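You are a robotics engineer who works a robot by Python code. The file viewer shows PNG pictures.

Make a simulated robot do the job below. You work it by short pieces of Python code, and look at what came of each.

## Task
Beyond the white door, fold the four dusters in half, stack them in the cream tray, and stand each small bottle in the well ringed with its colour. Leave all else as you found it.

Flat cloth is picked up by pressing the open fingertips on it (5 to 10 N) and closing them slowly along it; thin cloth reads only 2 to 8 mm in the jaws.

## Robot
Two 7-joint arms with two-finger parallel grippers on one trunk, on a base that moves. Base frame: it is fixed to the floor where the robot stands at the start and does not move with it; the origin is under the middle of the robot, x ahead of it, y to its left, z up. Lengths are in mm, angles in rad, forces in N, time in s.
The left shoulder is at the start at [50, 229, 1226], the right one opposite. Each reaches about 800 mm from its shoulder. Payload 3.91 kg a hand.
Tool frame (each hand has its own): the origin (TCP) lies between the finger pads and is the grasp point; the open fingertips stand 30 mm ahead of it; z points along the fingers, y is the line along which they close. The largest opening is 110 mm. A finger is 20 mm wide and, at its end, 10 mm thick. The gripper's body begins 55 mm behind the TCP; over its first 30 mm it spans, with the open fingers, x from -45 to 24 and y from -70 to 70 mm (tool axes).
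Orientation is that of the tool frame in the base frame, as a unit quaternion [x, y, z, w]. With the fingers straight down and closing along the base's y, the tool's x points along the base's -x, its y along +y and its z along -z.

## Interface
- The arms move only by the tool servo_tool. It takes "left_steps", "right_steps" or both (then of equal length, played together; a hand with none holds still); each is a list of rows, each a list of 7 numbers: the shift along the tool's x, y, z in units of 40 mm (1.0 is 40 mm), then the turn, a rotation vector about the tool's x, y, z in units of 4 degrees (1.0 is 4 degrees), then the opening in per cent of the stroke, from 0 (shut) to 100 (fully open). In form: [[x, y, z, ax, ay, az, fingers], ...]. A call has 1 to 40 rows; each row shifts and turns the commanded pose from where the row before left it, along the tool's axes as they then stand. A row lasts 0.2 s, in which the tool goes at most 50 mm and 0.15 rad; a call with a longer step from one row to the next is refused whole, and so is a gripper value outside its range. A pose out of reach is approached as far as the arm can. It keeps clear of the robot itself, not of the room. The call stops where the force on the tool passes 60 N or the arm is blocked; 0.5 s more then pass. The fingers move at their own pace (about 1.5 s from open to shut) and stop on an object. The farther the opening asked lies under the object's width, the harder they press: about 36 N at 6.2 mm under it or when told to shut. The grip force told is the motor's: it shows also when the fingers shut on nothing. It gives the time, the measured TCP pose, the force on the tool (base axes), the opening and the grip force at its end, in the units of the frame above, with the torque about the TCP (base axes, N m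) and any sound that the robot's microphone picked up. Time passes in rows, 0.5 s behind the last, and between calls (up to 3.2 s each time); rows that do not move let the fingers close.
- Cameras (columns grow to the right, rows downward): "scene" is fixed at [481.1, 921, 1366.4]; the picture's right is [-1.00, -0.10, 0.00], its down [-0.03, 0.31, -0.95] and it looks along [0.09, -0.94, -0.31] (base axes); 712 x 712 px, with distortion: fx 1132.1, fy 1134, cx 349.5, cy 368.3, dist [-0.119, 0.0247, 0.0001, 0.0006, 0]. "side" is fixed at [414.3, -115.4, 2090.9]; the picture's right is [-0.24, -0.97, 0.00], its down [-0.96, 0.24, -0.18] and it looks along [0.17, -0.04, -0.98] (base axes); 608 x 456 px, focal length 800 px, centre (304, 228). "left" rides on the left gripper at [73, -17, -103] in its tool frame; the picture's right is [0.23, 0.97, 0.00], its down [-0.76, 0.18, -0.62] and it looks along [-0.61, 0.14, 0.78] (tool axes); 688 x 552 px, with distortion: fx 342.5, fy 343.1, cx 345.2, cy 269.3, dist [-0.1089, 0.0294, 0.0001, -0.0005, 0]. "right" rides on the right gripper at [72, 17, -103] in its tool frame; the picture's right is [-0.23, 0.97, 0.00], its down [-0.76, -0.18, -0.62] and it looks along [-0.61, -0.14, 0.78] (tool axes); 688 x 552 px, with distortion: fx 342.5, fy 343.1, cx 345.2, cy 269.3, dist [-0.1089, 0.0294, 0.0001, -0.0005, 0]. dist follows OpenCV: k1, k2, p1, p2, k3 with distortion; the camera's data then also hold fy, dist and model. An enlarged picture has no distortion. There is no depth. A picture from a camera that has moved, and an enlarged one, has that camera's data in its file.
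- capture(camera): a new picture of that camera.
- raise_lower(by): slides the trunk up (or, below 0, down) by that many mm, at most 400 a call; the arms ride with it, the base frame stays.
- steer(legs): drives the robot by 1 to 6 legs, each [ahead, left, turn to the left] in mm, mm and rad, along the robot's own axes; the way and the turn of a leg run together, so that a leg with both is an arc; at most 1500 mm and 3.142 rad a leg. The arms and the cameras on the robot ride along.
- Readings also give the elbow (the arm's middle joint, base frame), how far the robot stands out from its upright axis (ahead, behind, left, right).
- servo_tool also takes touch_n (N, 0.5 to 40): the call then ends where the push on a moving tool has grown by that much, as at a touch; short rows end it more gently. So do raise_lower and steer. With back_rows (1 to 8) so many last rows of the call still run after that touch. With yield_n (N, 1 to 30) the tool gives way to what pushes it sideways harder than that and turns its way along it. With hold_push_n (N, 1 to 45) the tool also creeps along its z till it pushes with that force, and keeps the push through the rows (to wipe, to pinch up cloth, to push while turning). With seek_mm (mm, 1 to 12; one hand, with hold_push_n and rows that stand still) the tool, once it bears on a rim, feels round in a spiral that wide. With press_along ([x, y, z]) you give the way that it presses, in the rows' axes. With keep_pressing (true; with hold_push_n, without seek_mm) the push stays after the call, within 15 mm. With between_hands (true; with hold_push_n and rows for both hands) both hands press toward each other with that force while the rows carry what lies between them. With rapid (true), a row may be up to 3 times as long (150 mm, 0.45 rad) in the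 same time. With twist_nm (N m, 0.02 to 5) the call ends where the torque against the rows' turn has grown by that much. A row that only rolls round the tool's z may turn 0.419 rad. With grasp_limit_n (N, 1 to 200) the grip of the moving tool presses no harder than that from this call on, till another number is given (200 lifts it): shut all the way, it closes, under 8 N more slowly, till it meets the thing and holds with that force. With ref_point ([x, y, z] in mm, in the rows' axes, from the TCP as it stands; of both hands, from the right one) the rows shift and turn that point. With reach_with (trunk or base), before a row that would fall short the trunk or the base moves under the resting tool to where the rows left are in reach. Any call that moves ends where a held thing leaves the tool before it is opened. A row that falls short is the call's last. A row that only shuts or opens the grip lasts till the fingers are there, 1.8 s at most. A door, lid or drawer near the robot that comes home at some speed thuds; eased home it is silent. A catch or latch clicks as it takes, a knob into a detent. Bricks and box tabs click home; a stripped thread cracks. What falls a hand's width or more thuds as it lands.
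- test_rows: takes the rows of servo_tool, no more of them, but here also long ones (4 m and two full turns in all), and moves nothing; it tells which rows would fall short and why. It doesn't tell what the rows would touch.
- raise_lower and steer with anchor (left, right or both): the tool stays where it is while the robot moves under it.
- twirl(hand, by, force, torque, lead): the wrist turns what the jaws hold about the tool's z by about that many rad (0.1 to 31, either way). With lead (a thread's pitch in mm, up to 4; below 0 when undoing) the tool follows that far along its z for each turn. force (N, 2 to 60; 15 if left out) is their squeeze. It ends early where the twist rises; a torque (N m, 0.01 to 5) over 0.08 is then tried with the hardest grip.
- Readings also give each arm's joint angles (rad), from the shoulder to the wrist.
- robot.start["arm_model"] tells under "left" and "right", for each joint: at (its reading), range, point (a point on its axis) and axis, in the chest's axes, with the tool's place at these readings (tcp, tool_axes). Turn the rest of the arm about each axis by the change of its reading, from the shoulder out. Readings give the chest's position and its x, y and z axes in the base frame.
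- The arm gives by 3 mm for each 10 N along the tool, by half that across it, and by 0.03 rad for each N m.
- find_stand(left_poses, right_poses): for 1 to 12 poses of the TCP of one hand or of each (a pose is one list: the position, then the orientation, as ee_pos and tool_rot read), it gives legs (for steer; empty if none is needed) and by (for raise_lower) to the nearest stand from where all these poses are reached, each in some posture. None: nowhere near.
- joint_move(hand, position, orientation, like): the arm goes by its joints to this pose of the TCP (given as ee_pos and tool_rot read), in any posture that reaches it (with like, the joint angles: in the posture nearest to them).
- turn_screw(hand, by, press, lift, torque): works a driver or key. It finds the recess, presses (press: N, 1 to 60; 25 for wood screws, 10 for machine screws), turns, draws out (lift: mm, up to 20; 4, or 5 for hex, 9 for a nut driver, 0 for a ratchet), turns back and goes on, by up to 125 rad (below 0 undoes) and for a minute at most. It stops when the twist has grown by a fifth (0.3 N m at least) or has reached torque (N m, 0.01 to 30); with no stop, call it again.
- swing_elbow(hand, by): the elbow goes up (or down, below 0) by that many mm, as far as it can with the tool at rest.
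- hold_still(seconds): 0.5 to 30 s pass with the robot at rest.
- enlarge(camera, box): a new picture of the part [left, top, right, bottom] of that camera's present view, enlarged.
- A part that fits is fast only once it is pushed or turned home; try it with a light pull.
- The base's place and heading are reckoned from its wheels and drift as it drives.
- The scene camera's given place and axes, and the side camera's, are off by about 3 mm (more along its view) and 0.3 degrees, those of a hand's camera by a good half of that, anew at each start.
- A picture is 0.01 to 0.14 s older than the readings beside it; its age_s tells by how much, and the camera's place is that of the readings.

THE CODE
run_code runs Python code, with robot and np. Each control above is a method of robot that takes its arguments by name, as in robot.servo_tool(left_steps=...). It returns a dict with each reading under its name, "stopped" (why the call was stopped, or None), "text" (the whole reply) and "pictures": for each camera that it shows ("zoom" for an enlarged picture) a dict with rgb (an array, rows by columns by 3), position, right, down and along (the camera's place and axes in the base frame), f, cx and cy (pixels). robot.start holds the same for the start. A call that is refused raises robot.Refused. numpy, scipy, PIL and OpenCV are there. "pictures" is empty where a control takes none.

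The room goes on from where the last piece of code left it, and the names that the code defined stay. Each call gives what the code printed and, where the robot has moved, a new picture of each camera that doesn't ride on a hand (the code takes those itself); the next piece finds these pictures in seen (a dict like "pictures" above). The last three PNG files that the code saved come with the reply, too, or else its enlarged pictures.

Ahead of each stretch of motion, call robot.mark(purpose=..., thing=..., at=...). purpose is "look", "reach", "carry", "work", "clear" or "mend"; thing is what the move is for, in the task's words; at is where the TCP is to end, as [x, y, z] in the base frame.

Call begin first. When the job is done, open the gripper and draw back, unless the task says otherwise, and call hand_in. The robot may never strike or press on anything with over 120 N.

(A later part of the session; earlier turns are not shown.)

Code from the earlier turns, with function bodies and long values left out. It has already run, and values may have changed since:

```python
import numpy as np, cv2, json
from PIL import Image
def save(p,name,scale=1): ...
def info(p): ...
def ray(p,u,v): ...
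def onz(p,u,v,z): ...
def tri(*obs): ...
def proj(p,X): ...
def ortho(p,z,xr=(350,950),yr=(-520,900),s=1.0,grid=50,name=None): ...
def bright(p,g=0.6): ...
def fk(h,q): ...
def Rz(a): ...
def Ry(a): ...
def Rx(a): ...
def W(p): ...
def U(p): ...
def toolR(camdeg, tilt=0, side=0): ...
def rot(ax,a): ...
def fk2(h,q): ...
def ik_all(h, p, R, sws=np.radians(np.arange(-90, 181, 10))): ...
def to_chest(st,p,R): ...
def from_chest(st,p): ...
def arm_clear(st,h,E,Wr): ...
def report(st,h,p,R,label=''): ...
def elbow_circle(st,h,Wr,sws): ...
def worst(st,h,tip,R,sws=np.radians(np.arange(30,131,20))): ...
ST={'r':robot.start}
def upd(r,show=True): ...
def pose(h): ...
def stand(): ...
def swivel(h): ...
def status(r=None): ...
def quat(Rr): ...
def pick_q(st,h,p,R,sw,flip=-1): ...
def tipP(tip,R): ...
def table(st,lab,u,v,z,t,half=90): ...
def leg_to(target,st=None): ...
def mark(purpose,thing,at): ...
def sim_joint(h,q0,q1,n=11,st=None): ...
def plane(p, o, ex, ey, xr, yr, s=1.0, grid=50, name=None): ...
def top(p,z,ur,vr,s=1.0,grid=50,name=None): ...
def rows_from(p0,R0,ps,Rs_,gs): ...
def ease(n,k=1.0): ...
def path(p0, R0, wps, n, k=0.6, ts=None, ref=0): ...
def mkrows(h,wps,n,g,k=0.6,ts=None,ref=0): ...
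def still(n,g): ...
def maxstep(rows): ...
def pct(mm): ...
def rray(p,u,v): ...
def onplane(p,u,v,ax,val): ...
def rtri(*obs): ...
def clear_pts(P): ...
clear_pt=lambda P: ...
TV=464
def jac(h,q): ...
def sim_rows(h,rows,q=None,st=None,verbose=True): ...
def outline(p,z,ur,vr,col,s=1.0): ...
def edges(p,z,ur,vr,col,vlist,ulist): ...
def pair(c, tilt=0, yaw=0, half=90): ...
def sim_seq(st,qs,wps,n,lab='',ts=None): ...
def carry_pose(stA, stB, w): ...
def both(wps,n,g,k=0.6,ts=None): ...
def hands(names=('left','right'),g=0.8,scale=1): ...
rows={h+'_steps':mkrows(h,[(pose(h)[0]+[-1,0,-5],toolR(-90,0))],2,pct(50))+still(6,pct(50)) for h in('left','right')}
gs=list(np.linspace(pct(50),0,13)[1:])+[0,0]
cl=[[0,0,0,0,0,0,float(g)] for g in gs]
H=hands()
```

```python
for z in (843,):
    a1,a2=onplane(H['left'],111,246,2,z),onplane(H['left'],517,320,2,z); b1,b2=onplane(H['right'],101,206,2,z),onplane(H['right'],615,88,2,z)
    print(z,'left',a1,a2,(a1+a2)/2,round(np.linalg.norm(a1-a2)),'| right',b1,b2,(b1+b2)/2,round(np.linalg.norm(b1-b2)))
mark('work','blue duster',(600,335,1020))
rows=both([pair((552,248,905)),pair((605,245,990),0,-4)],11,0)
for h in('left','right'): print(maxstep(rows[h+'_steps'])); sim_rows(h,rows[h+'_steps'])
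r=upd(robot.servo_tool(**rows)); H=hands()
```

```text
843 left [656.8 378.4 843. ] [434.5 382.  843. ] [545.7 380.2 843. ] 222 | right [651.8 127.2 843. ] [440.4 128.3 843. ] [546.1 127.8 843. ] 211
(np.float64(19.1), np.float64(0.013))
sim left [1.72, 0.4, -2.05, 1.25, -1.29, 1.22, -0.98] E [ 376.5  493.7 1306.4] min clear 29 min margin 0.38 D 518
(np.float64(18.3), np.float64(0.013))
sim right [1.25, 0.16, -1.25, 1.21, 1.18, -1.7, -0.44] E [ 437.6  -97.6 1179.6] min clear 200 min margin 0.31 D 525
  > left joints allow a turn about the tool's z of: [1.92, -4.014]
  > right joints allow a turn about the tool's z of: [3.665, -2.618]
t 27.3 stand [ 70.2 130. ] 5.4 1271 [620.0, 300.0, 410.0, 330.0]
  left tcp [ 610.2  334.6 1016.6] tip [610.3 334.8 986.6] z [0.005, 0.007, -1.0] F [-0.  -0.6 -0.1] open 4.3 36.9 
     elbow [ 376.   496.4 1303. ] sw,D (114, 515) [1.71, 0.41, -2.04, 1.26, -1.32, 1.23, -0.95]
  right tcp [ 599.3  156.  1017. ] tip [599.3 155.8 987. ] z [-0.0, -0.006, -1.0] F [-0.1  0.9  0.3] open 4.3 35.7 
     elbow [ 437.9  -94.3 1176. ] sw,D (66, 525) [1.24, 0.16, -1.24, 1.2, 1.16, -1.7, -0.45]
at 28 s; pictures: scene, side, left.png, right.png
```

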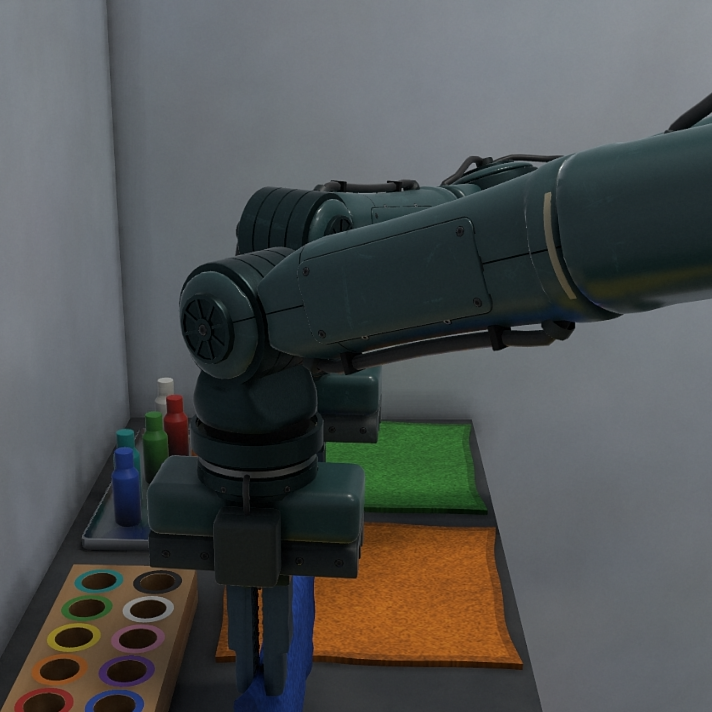

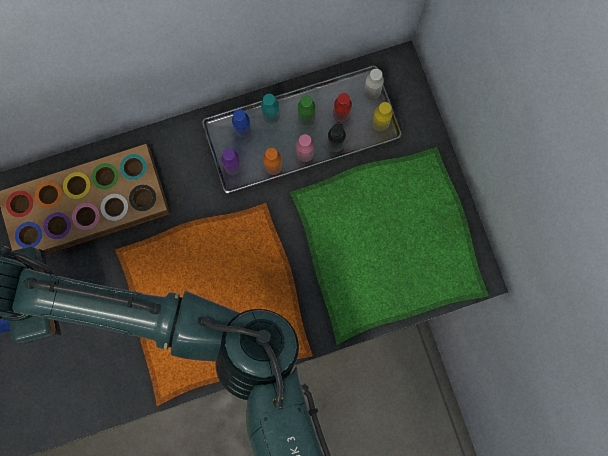

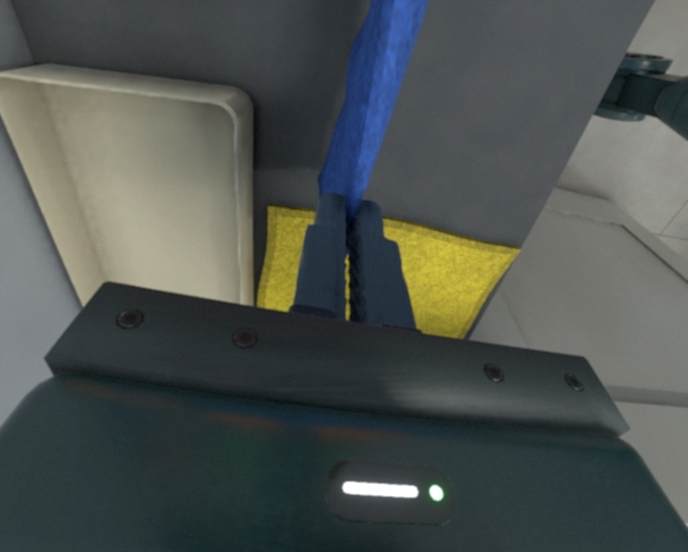

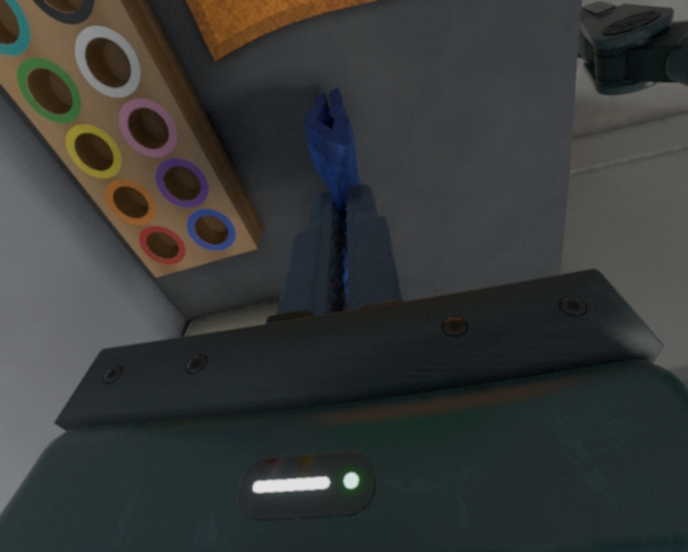

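```python
def sim_walk(target,qs=None,st0=None,n=12):
    st0=st0 or stand(); leg=leg_to(target,st0); qs=qs or {h:ST['r'][h+'_joint angles'] for h in('left','right')}
    out={h:[1e9,0] for h in qs}
    for t in np.linspace(0,1,n):
        th=leg[2]*t; A=np.eye(2)*t if abs(leg[2])<1e-4 else np.array([[np.sin(th),-(1-np.cos(th))],[1-np.cos(th),np.sin(th)]])/leg[2]
        d=Rz(st0[2])@np.r_[A@leg[:2],0]; st=(st0[0]+d[0],st0[1]+d[1],st0[2]+th,st0[3])
        for h in qs:
            p,R,S,E,Wr=fk2(h,qs[h]); out[h][0]=min(out[h][0],round(arm_clear(st,h,E,Wr)))
            cs=[from_chest(st,p+R@np.array([x,y,-55]))[0] for x in(-45,24) for y in(-70,70)]; out[h][1]=max(out[h][1],round(max(cs)))
    print('walk',np.round(leg,2),'min clear, max u of body',out)
st=stand(); Tst=(245,100,np.radians(27),st[3])
cp=carry_pose(st,Tst,pair((782,TV,1028),16)); print(cp['left'][0],cp['right'][0])
rows=both([cp],9,0)
qs={}
for h in('left','right'): print(maxstep(rows[h+'_steps'])); qs[h]=sim_rows(h,rows[h+'_steps'])
sim_walk(Tst,qs)
q2=sim_seq(Tst,qs,[pair((800,TV,985),24),pair((824,TV,957),31)],8,'touch')
q2=sim_seq(Tst,q2,[pair((806,TV,946),28),pair((762,TV,905),17),pair((716,TV,855),4)],12,'lay')
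q2=sim_seq(Tst,q2,[pair((716,TV,950),3)],5,'out')
print(robot.test_rows(**rows)['text'])
```

```text
[ 736.5  354.9 1028. ] [ 670.3  187.5 1028. ]
(np.float64(18.3), np.float64(0.06))
sim left [1.63, 0.27, -1.89, 0.74, -1.29, 1.13, -1.61] E [ 394.1  456.6 1282.8] min clear 57 min margin 0.54 D 583
(np.float64(11.9), np.float64(0.06))
sim right [1.36, -0.03, -1.28, 0.94, 0.95, -1.63, -0.2] E [ 441.5  -35.6 1213.4] min clear 185 min margin 0.31 D 561
walk [160.4 -78.1   0.4] min clear, max u of body {'left': [36, 827], 'right': [78, 827]}
touch sim left [1.46, 0.27, -1.87, 0.71, -1.36, 0.73, -1.63] E [ 424.1  521.6 1230.4] min clear 25 min margin 0.67 D 585
touch sim right [1.26, -0.05, -1.45, 0.88, 0.71, -1.4, -0.1] E [ 640.5   83.7 1180.3] min clear 80 min margin 0.35 D 568
lay sim left [1.34, 0.21, -1.96, 0.57, -1.31, 1.08, -1.69] E [ 429.5  503.  1193.9] min clear 25 min margin 0.54 D 596
lay sim right [1.09, -0.12, -1.33, 0.74, 0.97, -1.39, -0.24] E [ 610.5   93.3 1133.6] min clear 92 min margin 0.28 D 583
out sim left [1.55, 0.32, -1.97, 0.82, -1.3, 1.21, -1.58] E [ 417.2  533.2 1255.8] min clear 22 min margin 0.59 D 575
out sim right [1.21, -0.05, -1.26, 0.95, 1.04, -1.6, -0.17] E [ 637.2   81.  1167.4] min clear 95 min margin 0.3 D 560
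every row is in reach
at 29 s; pictures: scene, side
```

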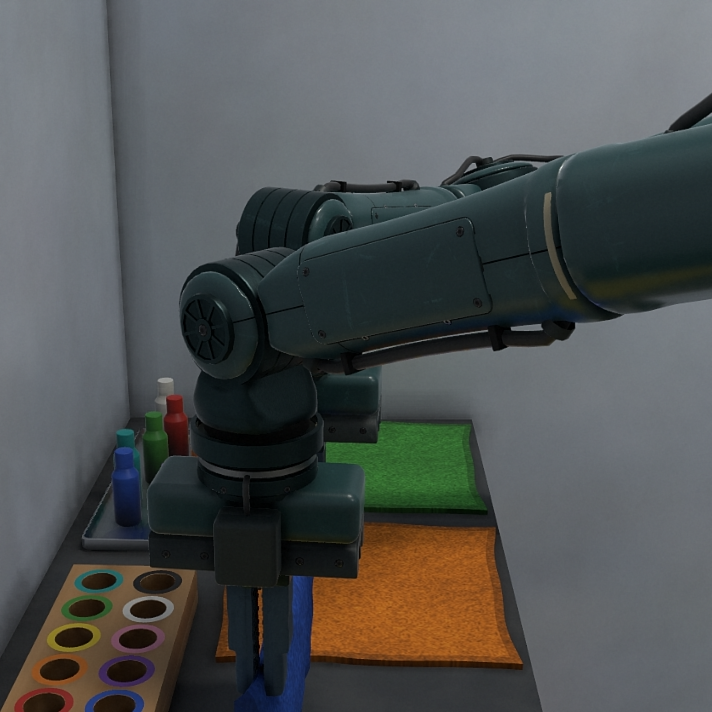

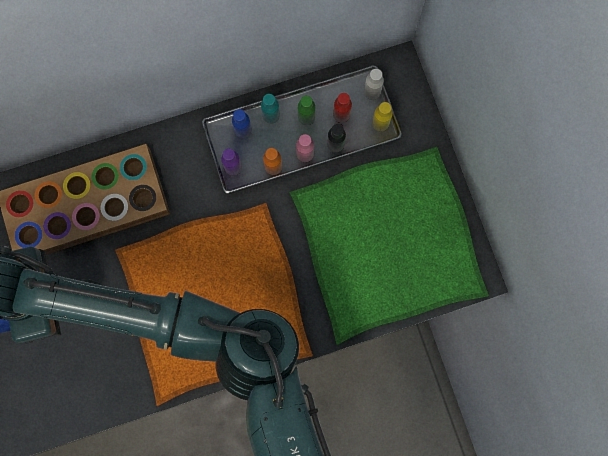

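```python
st=stand(); Tst=(241,100,np.radians(27),st[3])
cp=carry_pose(st,Tst,pair((775,TV,1028),16))
mark('carry','blue duster',(716,TV+90,885))
r=upd(robot.servo_tool(**both([cp],9,0)))
sim_walk(Tst)
if swivel('left')[0]>100 and not r['stopped']:
    r=upd(robot.steer(legs=[leg_to(Tst)])); H=hands()
    top(bright(H['left'],.9),887,(640,880),(260,660),2.5,grid=20,name='t1.png')
```

```text
> left joints allow a turn about the tool's z of: [1.396, -4.712]
  > right joints allow a turn about the tool's z of: [3.665, -2.793]
t 31.3 stand [ 70.1 130. ] 5.4 1271 [720.0, 300.0, 370.0, 300.0]
  left tcp [ 725.9  357.8 1055.5] tip [ 733.5  354.8 1026.6] z [0.253, -0.099, -0.962] F [-0.8 -0.9  0. ] open 4.3 36.2 
     elbow [ 392.9  459.  1283.9] sw,D (108, 580) [1.64, 0.28, -1.91, 0.76, -1.28, 1.12, -1.61]
  right tcp [ 660.5  191.1 1056.7] tip [ 668.2  188.1 1027.9] z [0.258, -0.101, -0.961] F [0.6 0.9 0.6] open 4.1 35.9 
     elbow [ 441.5  -36.4 1210.8] sw,D (69, 560) [1.36, -0.03, -1.28, 0.96, 0.95, -1.64, -0.18]
walk [156.6 -77.    0.4] min clear, max u of body {'left': [32, 822], 'right': [85, 820]}
t 33.3 stand [241.   98.1] 27.6 1271 [720.0, 300.0, 370.0, 300.0]
  left tcp [ 762.7  556.6 1055.3] tip [ 770.9  556.7 1026.4] z [0.272, 0.001, -0.962] F [-0.2 -1.1  0.1] open 4.3 36.0 
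     elbow [ 415.3  524.4 1284.1] sw,D (109, 581) [1.64, 0.28, -1.91, 0.76, -1.28, 1.12, -1.61]
  right tcp [ 764.8  377.4 1056.1] tip [ 773.1  377.5 1027.3] z [0.278, 0.003, -0.961] F [-0.1  1.1  0.6] open 4.1 36.4 
     elbow [ 646.8   84.6 1211. ] sw,D (69, 560) [1.36, -0.03, -1.28, 0.96, 0.94, -1.64, -0.18]
at 34 s; pictures: scene, side, left.png, right.png, t1.png
```

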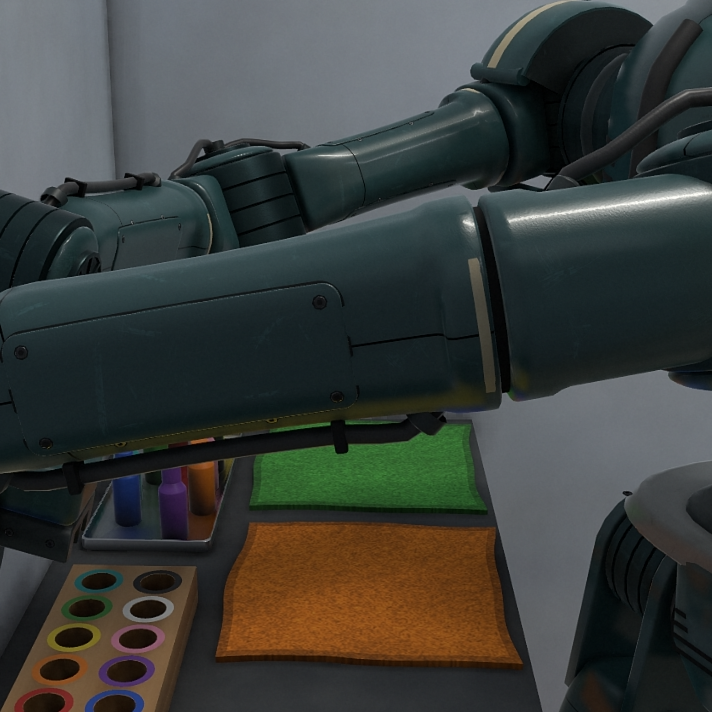

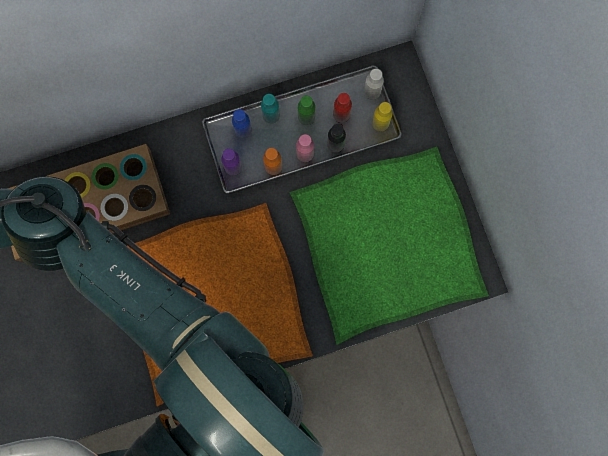

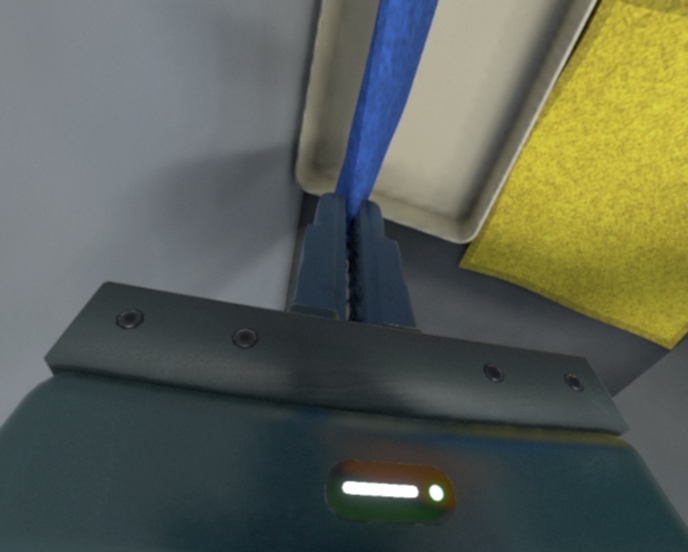

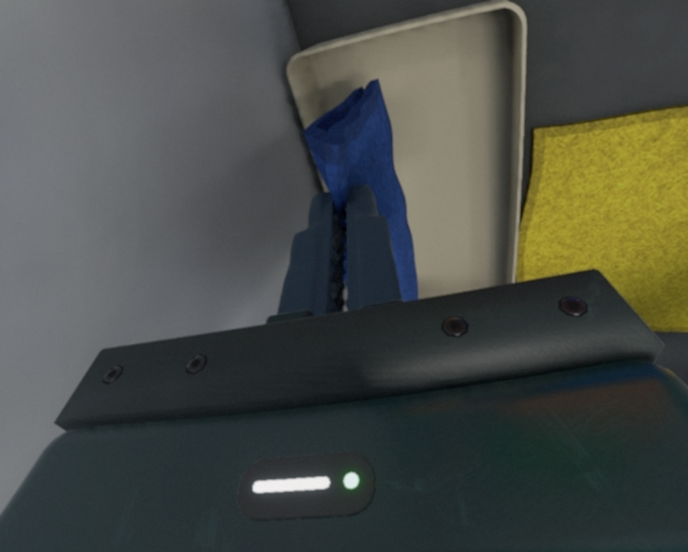

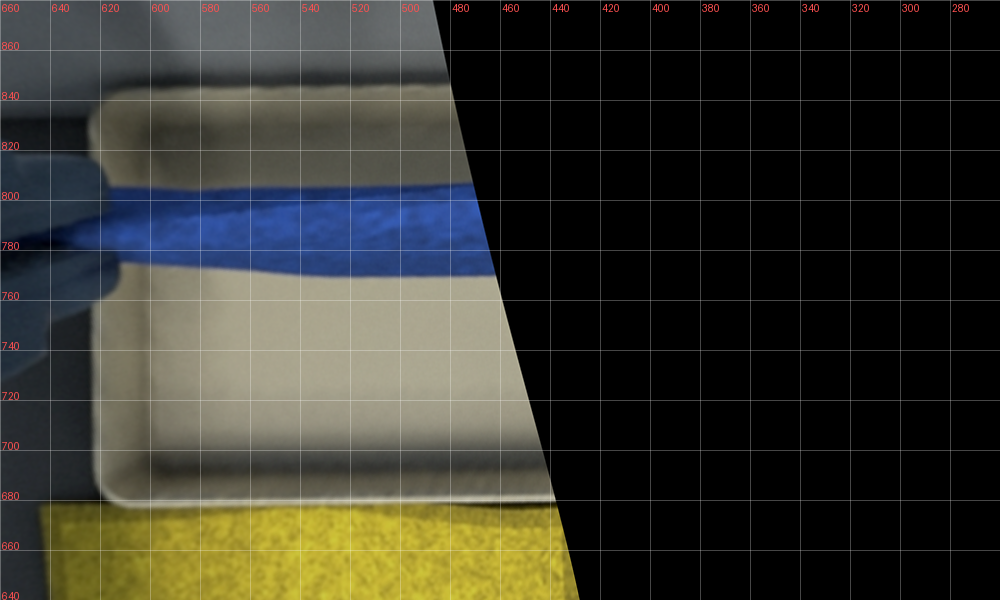

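```python
def two(H,z,ur=(660,870),vr=(300,650),s=2.5,name='t1.png',g=.9):
    a=[np.array(top(bright(H[h],g),z,ur,vr,s,grid=20)) for h in('left','right')]
    Image.fromarray(np.vstack(a)).save(name)
two(H,887)
print(rtri((H['left'],458,267),(H['right'],527,290)))
for z in(838,843): print(z,onplane(H['left'],458,267,2,z),onplane(H['right'],533,128,2,z))
```

```text
(array([618.4, 783.3, 650.3]), [4.5, 4.5])
838 [664.4 673.8 838. ] [670.4 416.3 838. ]
843 [665.7 670.8 843. ] [671.2 414.5 843. ]
at 34 s; pictures: t1.png
```

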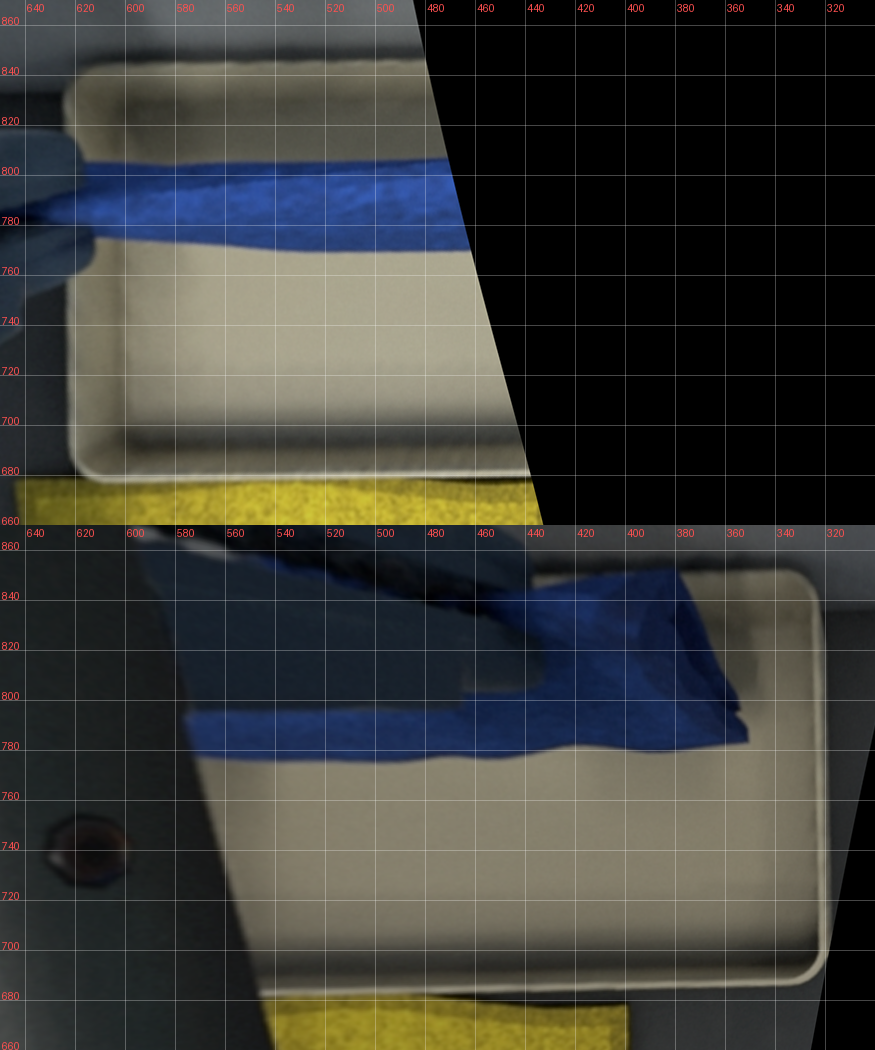

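```python
def tp(du,z,t,tray): return pair((tray[0]+du,tray[1],z),t,tray[2])
tray=(765,468,1.5)
rows=both([tp(32,988,23,tray),tp(56,957,31,tray)],9,0)
for h in('left','right'): print(maxstep(rows[h+'_steps'])); sim_rows(h,rows[h+'_steps'])
r=upd(robot.servo_tool(**rows)); H=hands()
two(H,848)
```

```text
(np.float64(11.9), np.float64(0.041))
sim left [1.46, 0.25, -1.88, 0.68, -1.34, 0.73, -1.63] E [ 420.1  516.4 1230.4] min clear 30 min margin 0.65 D 588
(np.float64(12.2), np.float64(0.041))
sim right [1.27, -0.05, -1.44, 0.87, 0.71, -1.38, -0.13] E [ 637.4   84.7 1180.2] min clear 86 min margin 0.36 D 570
  > left joints allow a turn about the tool's z of: [1.396, -4.712]
  > right joints allow a turn about the tool's z of: [3.491, -2.967]
t 36.4 stand [241.2  97.6] 27.6 1271 [740.0, 300.0, 360.0, 300.0]
  left tcp [803.5 557.3 982.8] tip [818.9 557.7 957. ] z [0.512, 0.015, -0.859] F [-0.8 -1.3  0.1] open 4.1 35.7 
     elbow [ 419.7  515.9 1230. ] sw,D (106, 588) [1.46, 0.25, -1.88, 0.68, -1.35, 0.74, -1.62]
  right tcp [807.7 377.4 983.1] tip [823.2 377.8 957.4] z [0.514, 0.016, -0.857] F [0.1 1.8 0.5] open 4.1 35.9 
     elbow [ 636.7   84.5 1177.9] sw,D (74, 570) [1.26, -0.04, -1.43, 0.87, 0.7, -1.39, -0.14]
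at 37 s; pictures: scene, side, left.png, right.png, t1.png
```

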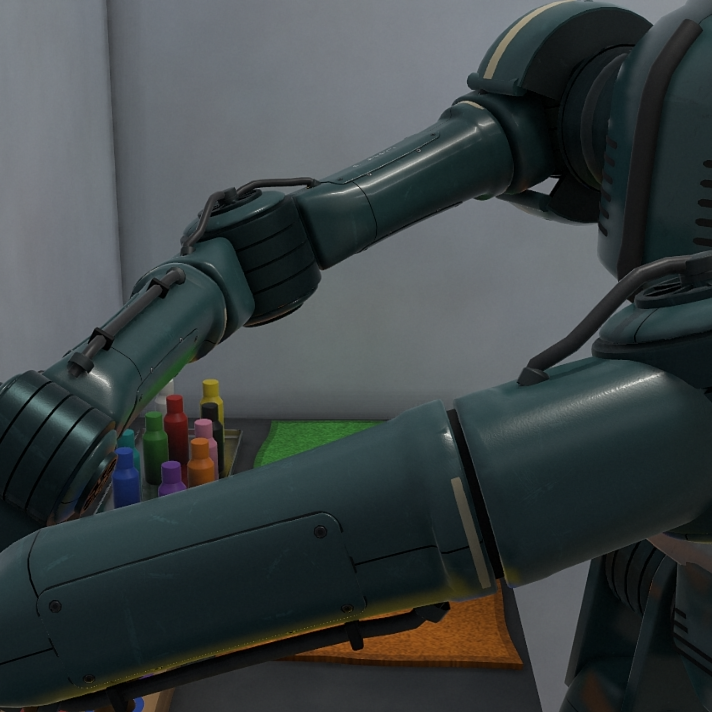

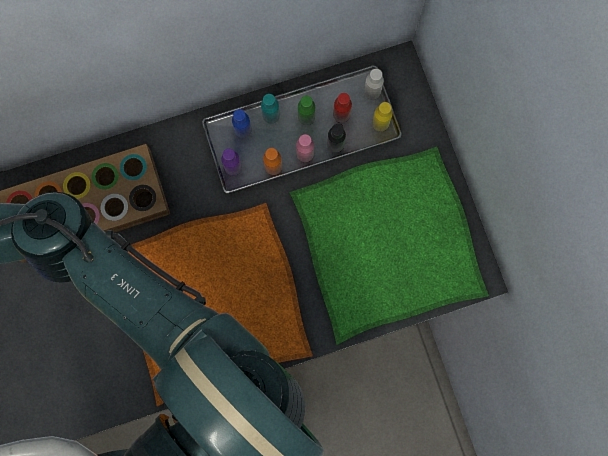

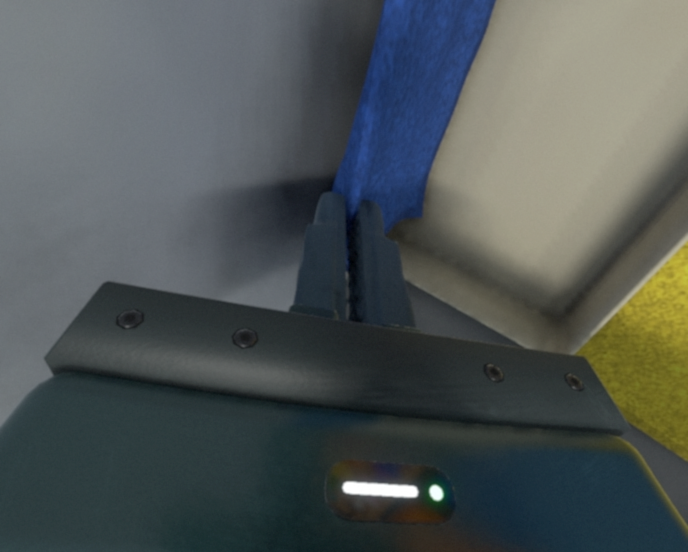

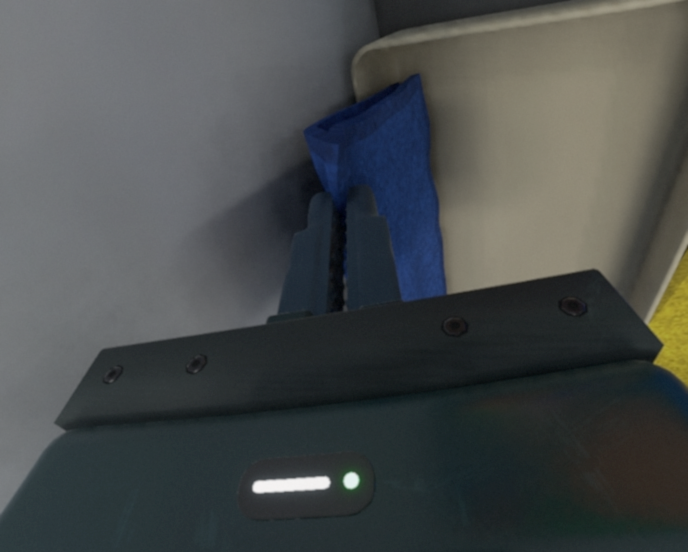

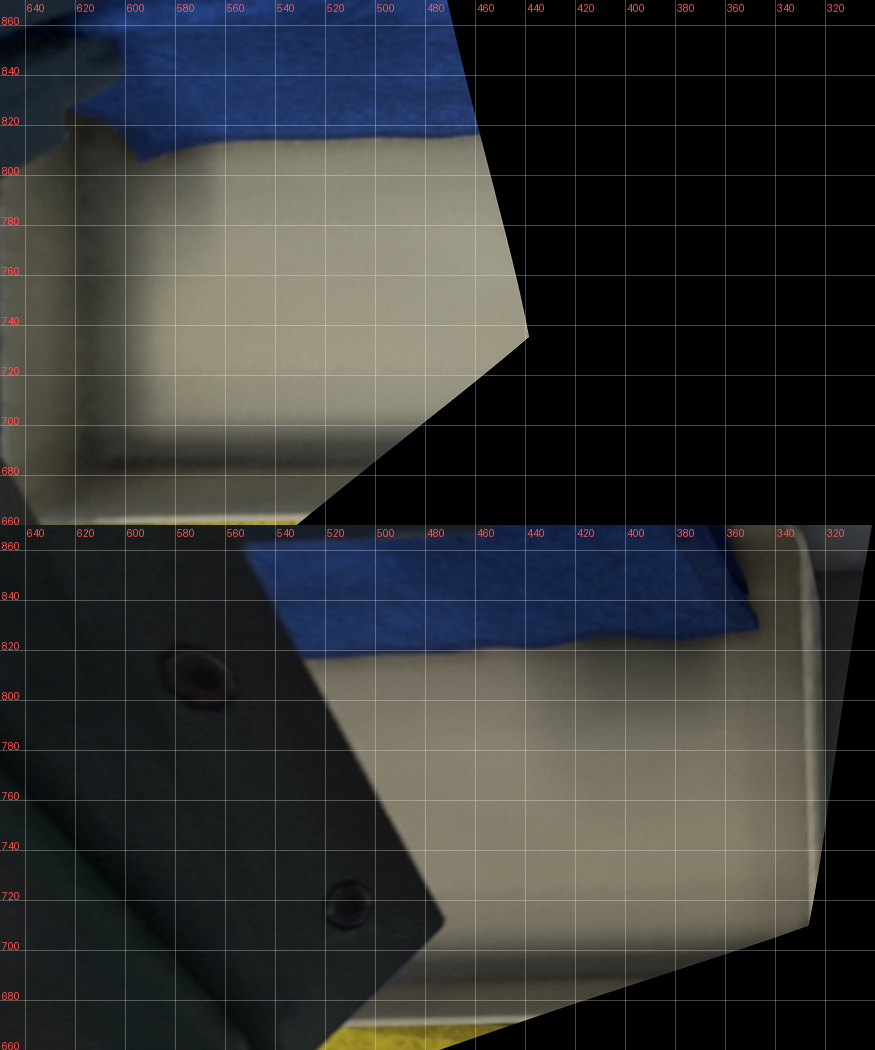

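```python
rows=both([tp(43,946,29,tray),tp(22,930,24,tray),tp(-6,904,17,tray)],10,0,k=0.4)
r=upd(robot.servo_tool(**rows)); H=hands()
two(H,848)
```

```text
> left joints allow a turn about the tool's z of: [1.396, -4.712]
  > right joints allow a turn about the tool's z of: [3.491, -2.967]
t 40.0 stand [241.2  97.8] 27.6 1271 [710.0, 300.0, 370.0, 300.0]
  left tcp [747.9 558.2 932.9] tip [756.9 558.4 904.3] z [0.299, 0.005, -0.954] F [-0.4 -1.1  0.2] open 4.1 36.3 
     elbow [ 411.2  523.7 1219. ] sw,D (109, 583) [1.42, 0.28, -1.93, 0.73, -1.35, 0.9, -1.61]
  right tcp [753.4 378.  932.2] tip [762.2 378.2 903.5] z [0.294, 0.006, -0.956] F [-0.1  0.8  0.3] open 4.1 35.8 
     elbow [ 623.    88.4 1152. ] sw,D (68, 573) [1.16, -0.08, -1.36, 0.84, 0.81, -1.42, -0.18]
at 40 s; pictures: scene, side, left.png, right.png, t1.png
```

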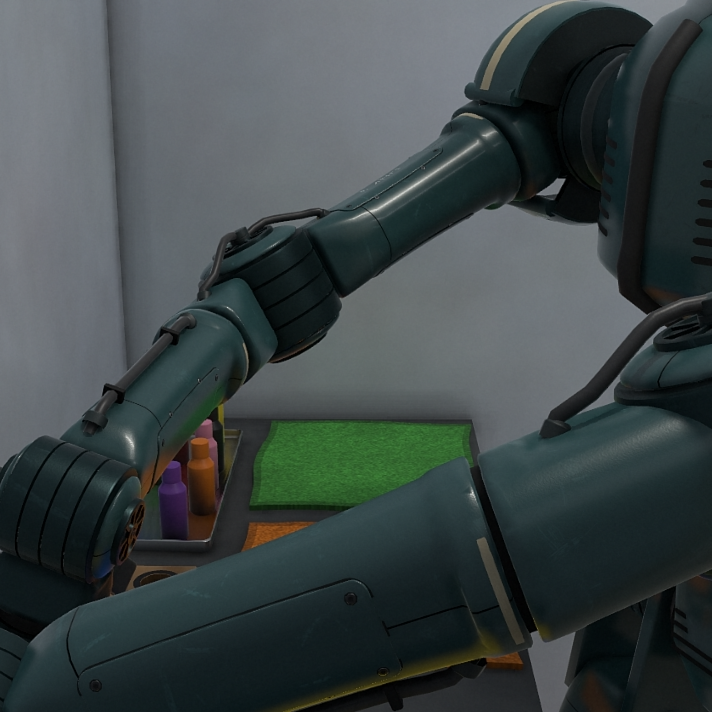

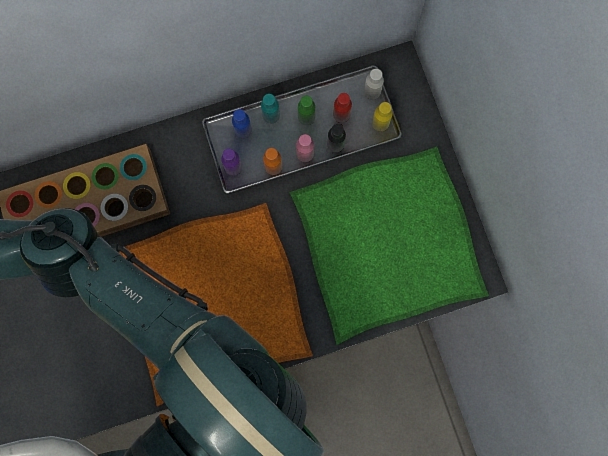

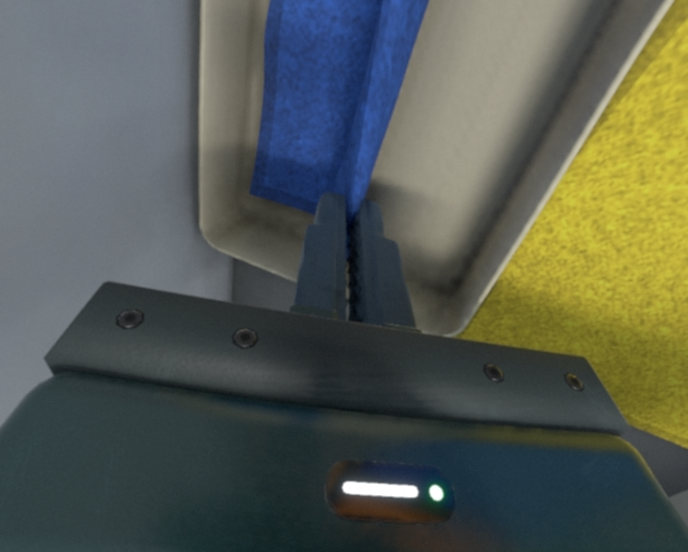

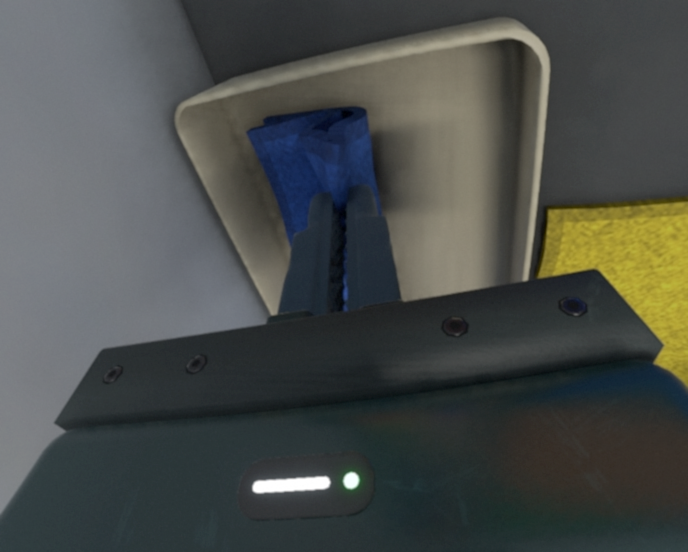

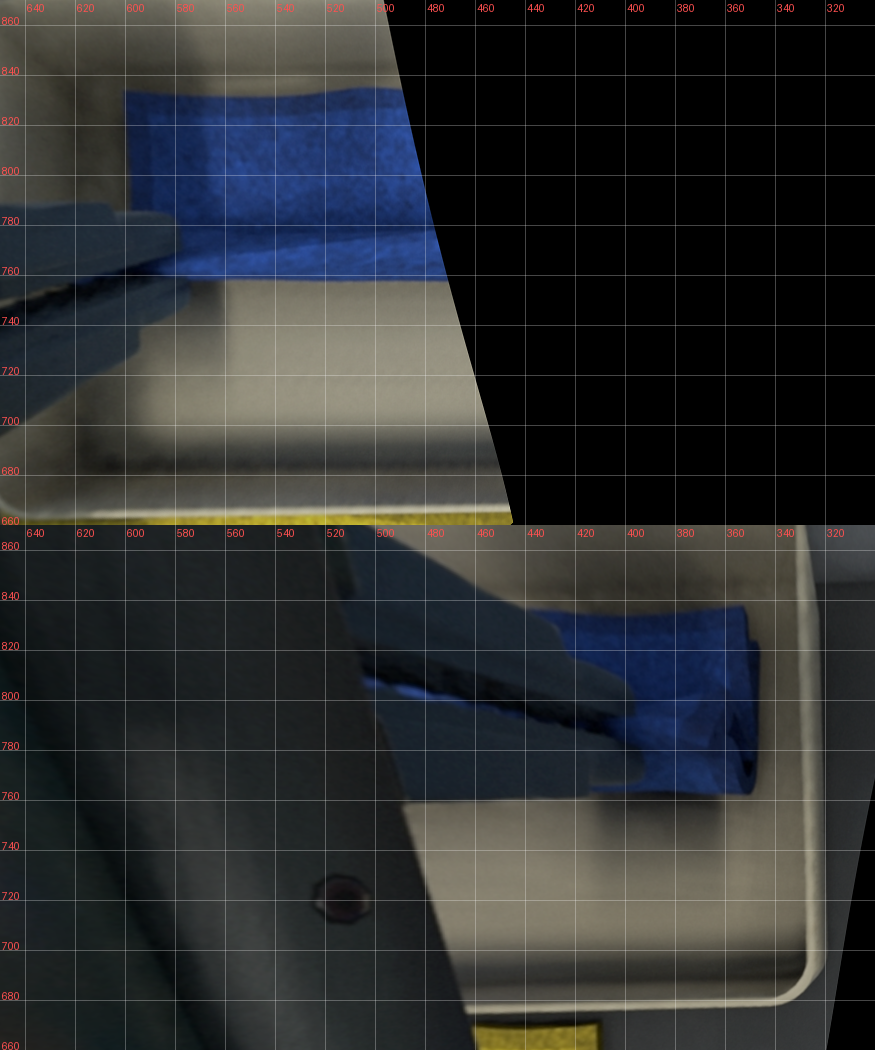

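```python
rows=both([tp(-30,879,13,tray),tp(-50,855,10,tray)],8,0,k=0.4)
r=upd(robot.servo_tool(**rows)); H=hands()
two(H,848)
```

```text
> left joints allow a turn about the tool's z of: [1.396, -4.712]
  > right joints allow a turn about the tool's z of: [3.491, -2.793]
t 42.0 stand [241.1  97.8] 27.6 1271 [680.0, 300.0, 370.0, 300.0]
  left tcp [707.  557.5 885.4] tip [712.3 557.6 855.9] z [0.176, 0.002, -0.984] F [ 0.6 -1.1  1. ] open 4.1 35.9 
     elbow [ 403.4  526.6 1201. ] sw,D (111, 581) [1.36, 0.3, -1.97, 0.76, -1.36, 0.94, -1.58]
  right tcp [712.5 378.1 885.7] tip [717.9 378.2 856.2] z [0.179, 0.005, -0.984] F [0.4 1.2 1.3] open 4.1 36.6 
     elbow [ 609.2   90.4 1130.9] sw,D (66, 576) [1.08, -0.1, -1.37, 0.81, 0.87, -1.37, -0.17]
at 42 s; pictures: scene, side, left.png, right.png, t1.png
```

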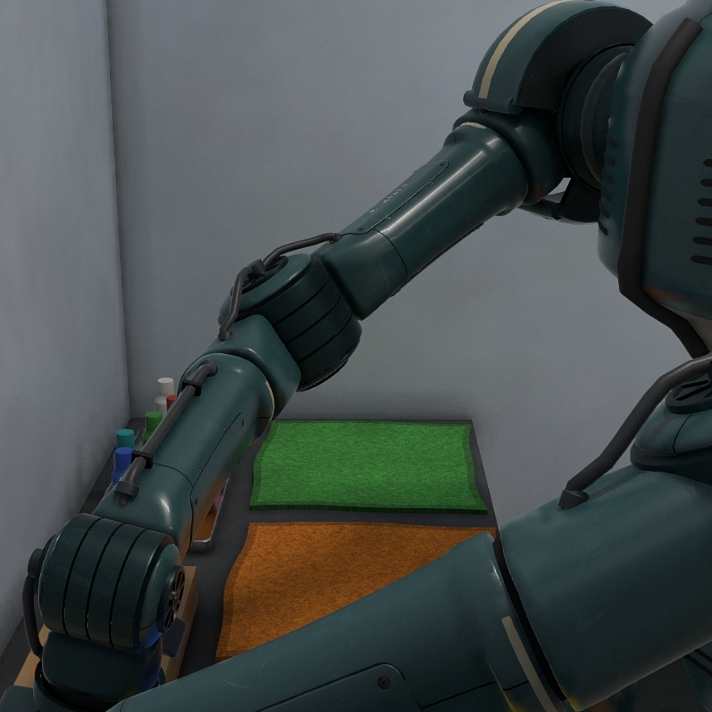

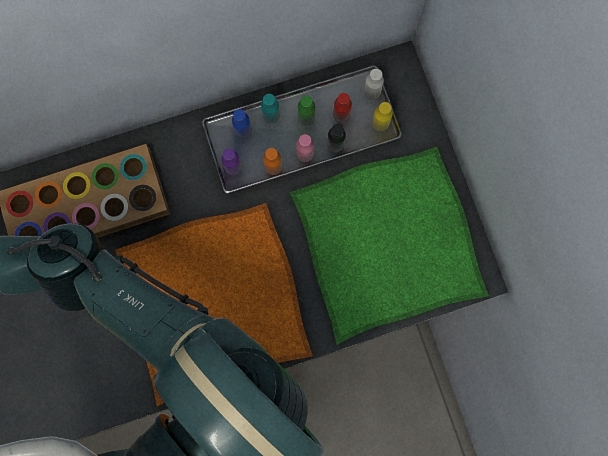

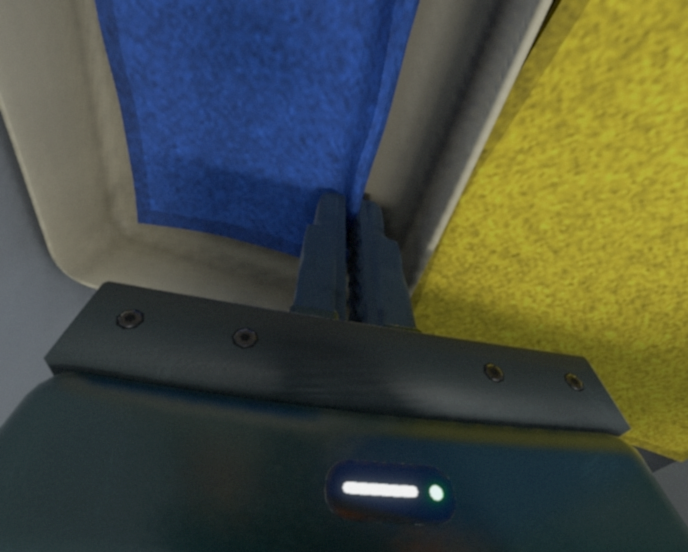

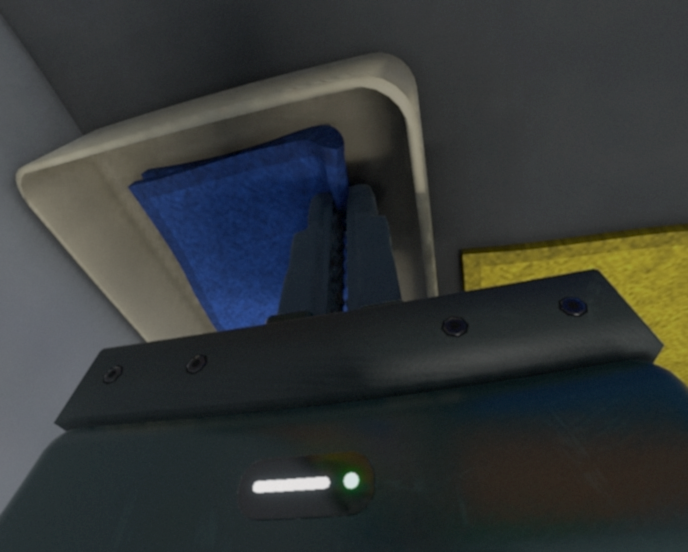

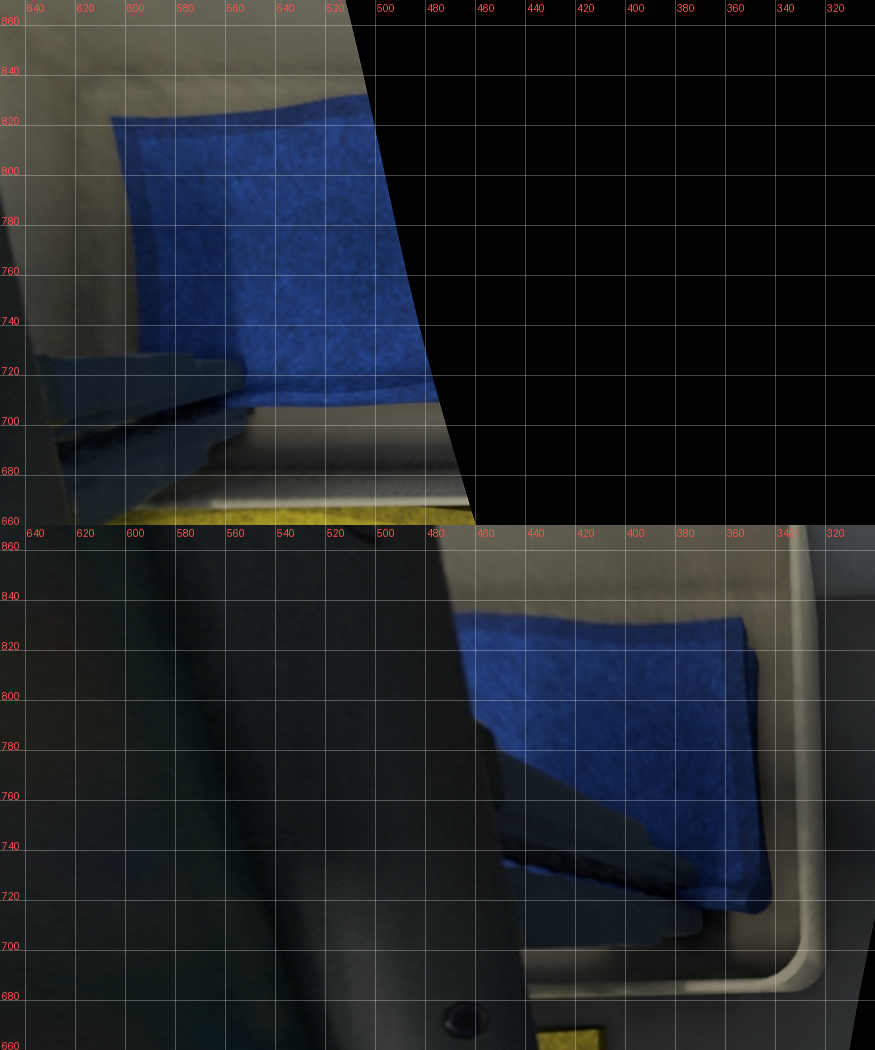

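```python
mark('clear','blue duster',(715,557,970))
up=both([tp(-49,885,7,tray),tp(-45,945,3,tray)],7,pct(16))
rows={k:still(3,pct(16))+v for k,v in up.items()}
sim_rows('left',rows['left_steps'])
r=upd(robot.servo_tool(**rows)); H=hands()
two(H,850)
```

```text
sim left [1.51, 0.26, -1.95, 0.71, -1.3, 1.22, -1.61] E [ 420.1  518.9 1246.4] min clear 20 min margin 0.6 D 586
  > left joints allow a turn about the tool's z of: [1.396, -4.712]
  > right joints allow a turn about the tool's z of: [3.491, -2.793]
t 45.4 stand [241.1  97.9] 27.6 1271 [690.0, 300.0, 360.0, 300.0]
  left tcp [716.6 557.9 974.3] tip [718.  558.1 944.3] z [0.047, 0.006, -0.999] F [-0.1  0.1  0. ] open 16.2 0.0 
     elbow [ 420.6  517.  1244.8] sw,D (110, 587) [1.51, 0.25, -1.94, 0.69, -1.31, 1.23, -1.61]
  right tcp [720.8 379.  974. ] tip [722.1 379.1 944. ] z [0.044, 0.003, -0.999] F [ 0.1 -0.4 -0.1] open 16.0 0.1 
     elbow [ 629.1   89.9 1167. ] sw,D (63, 571) [1.2, -0.08, -1.23, 0.86, 1.02, -1.58, -0.25]
at 45 s; pictures: scene, side, left.png, right.png, t1.png
```

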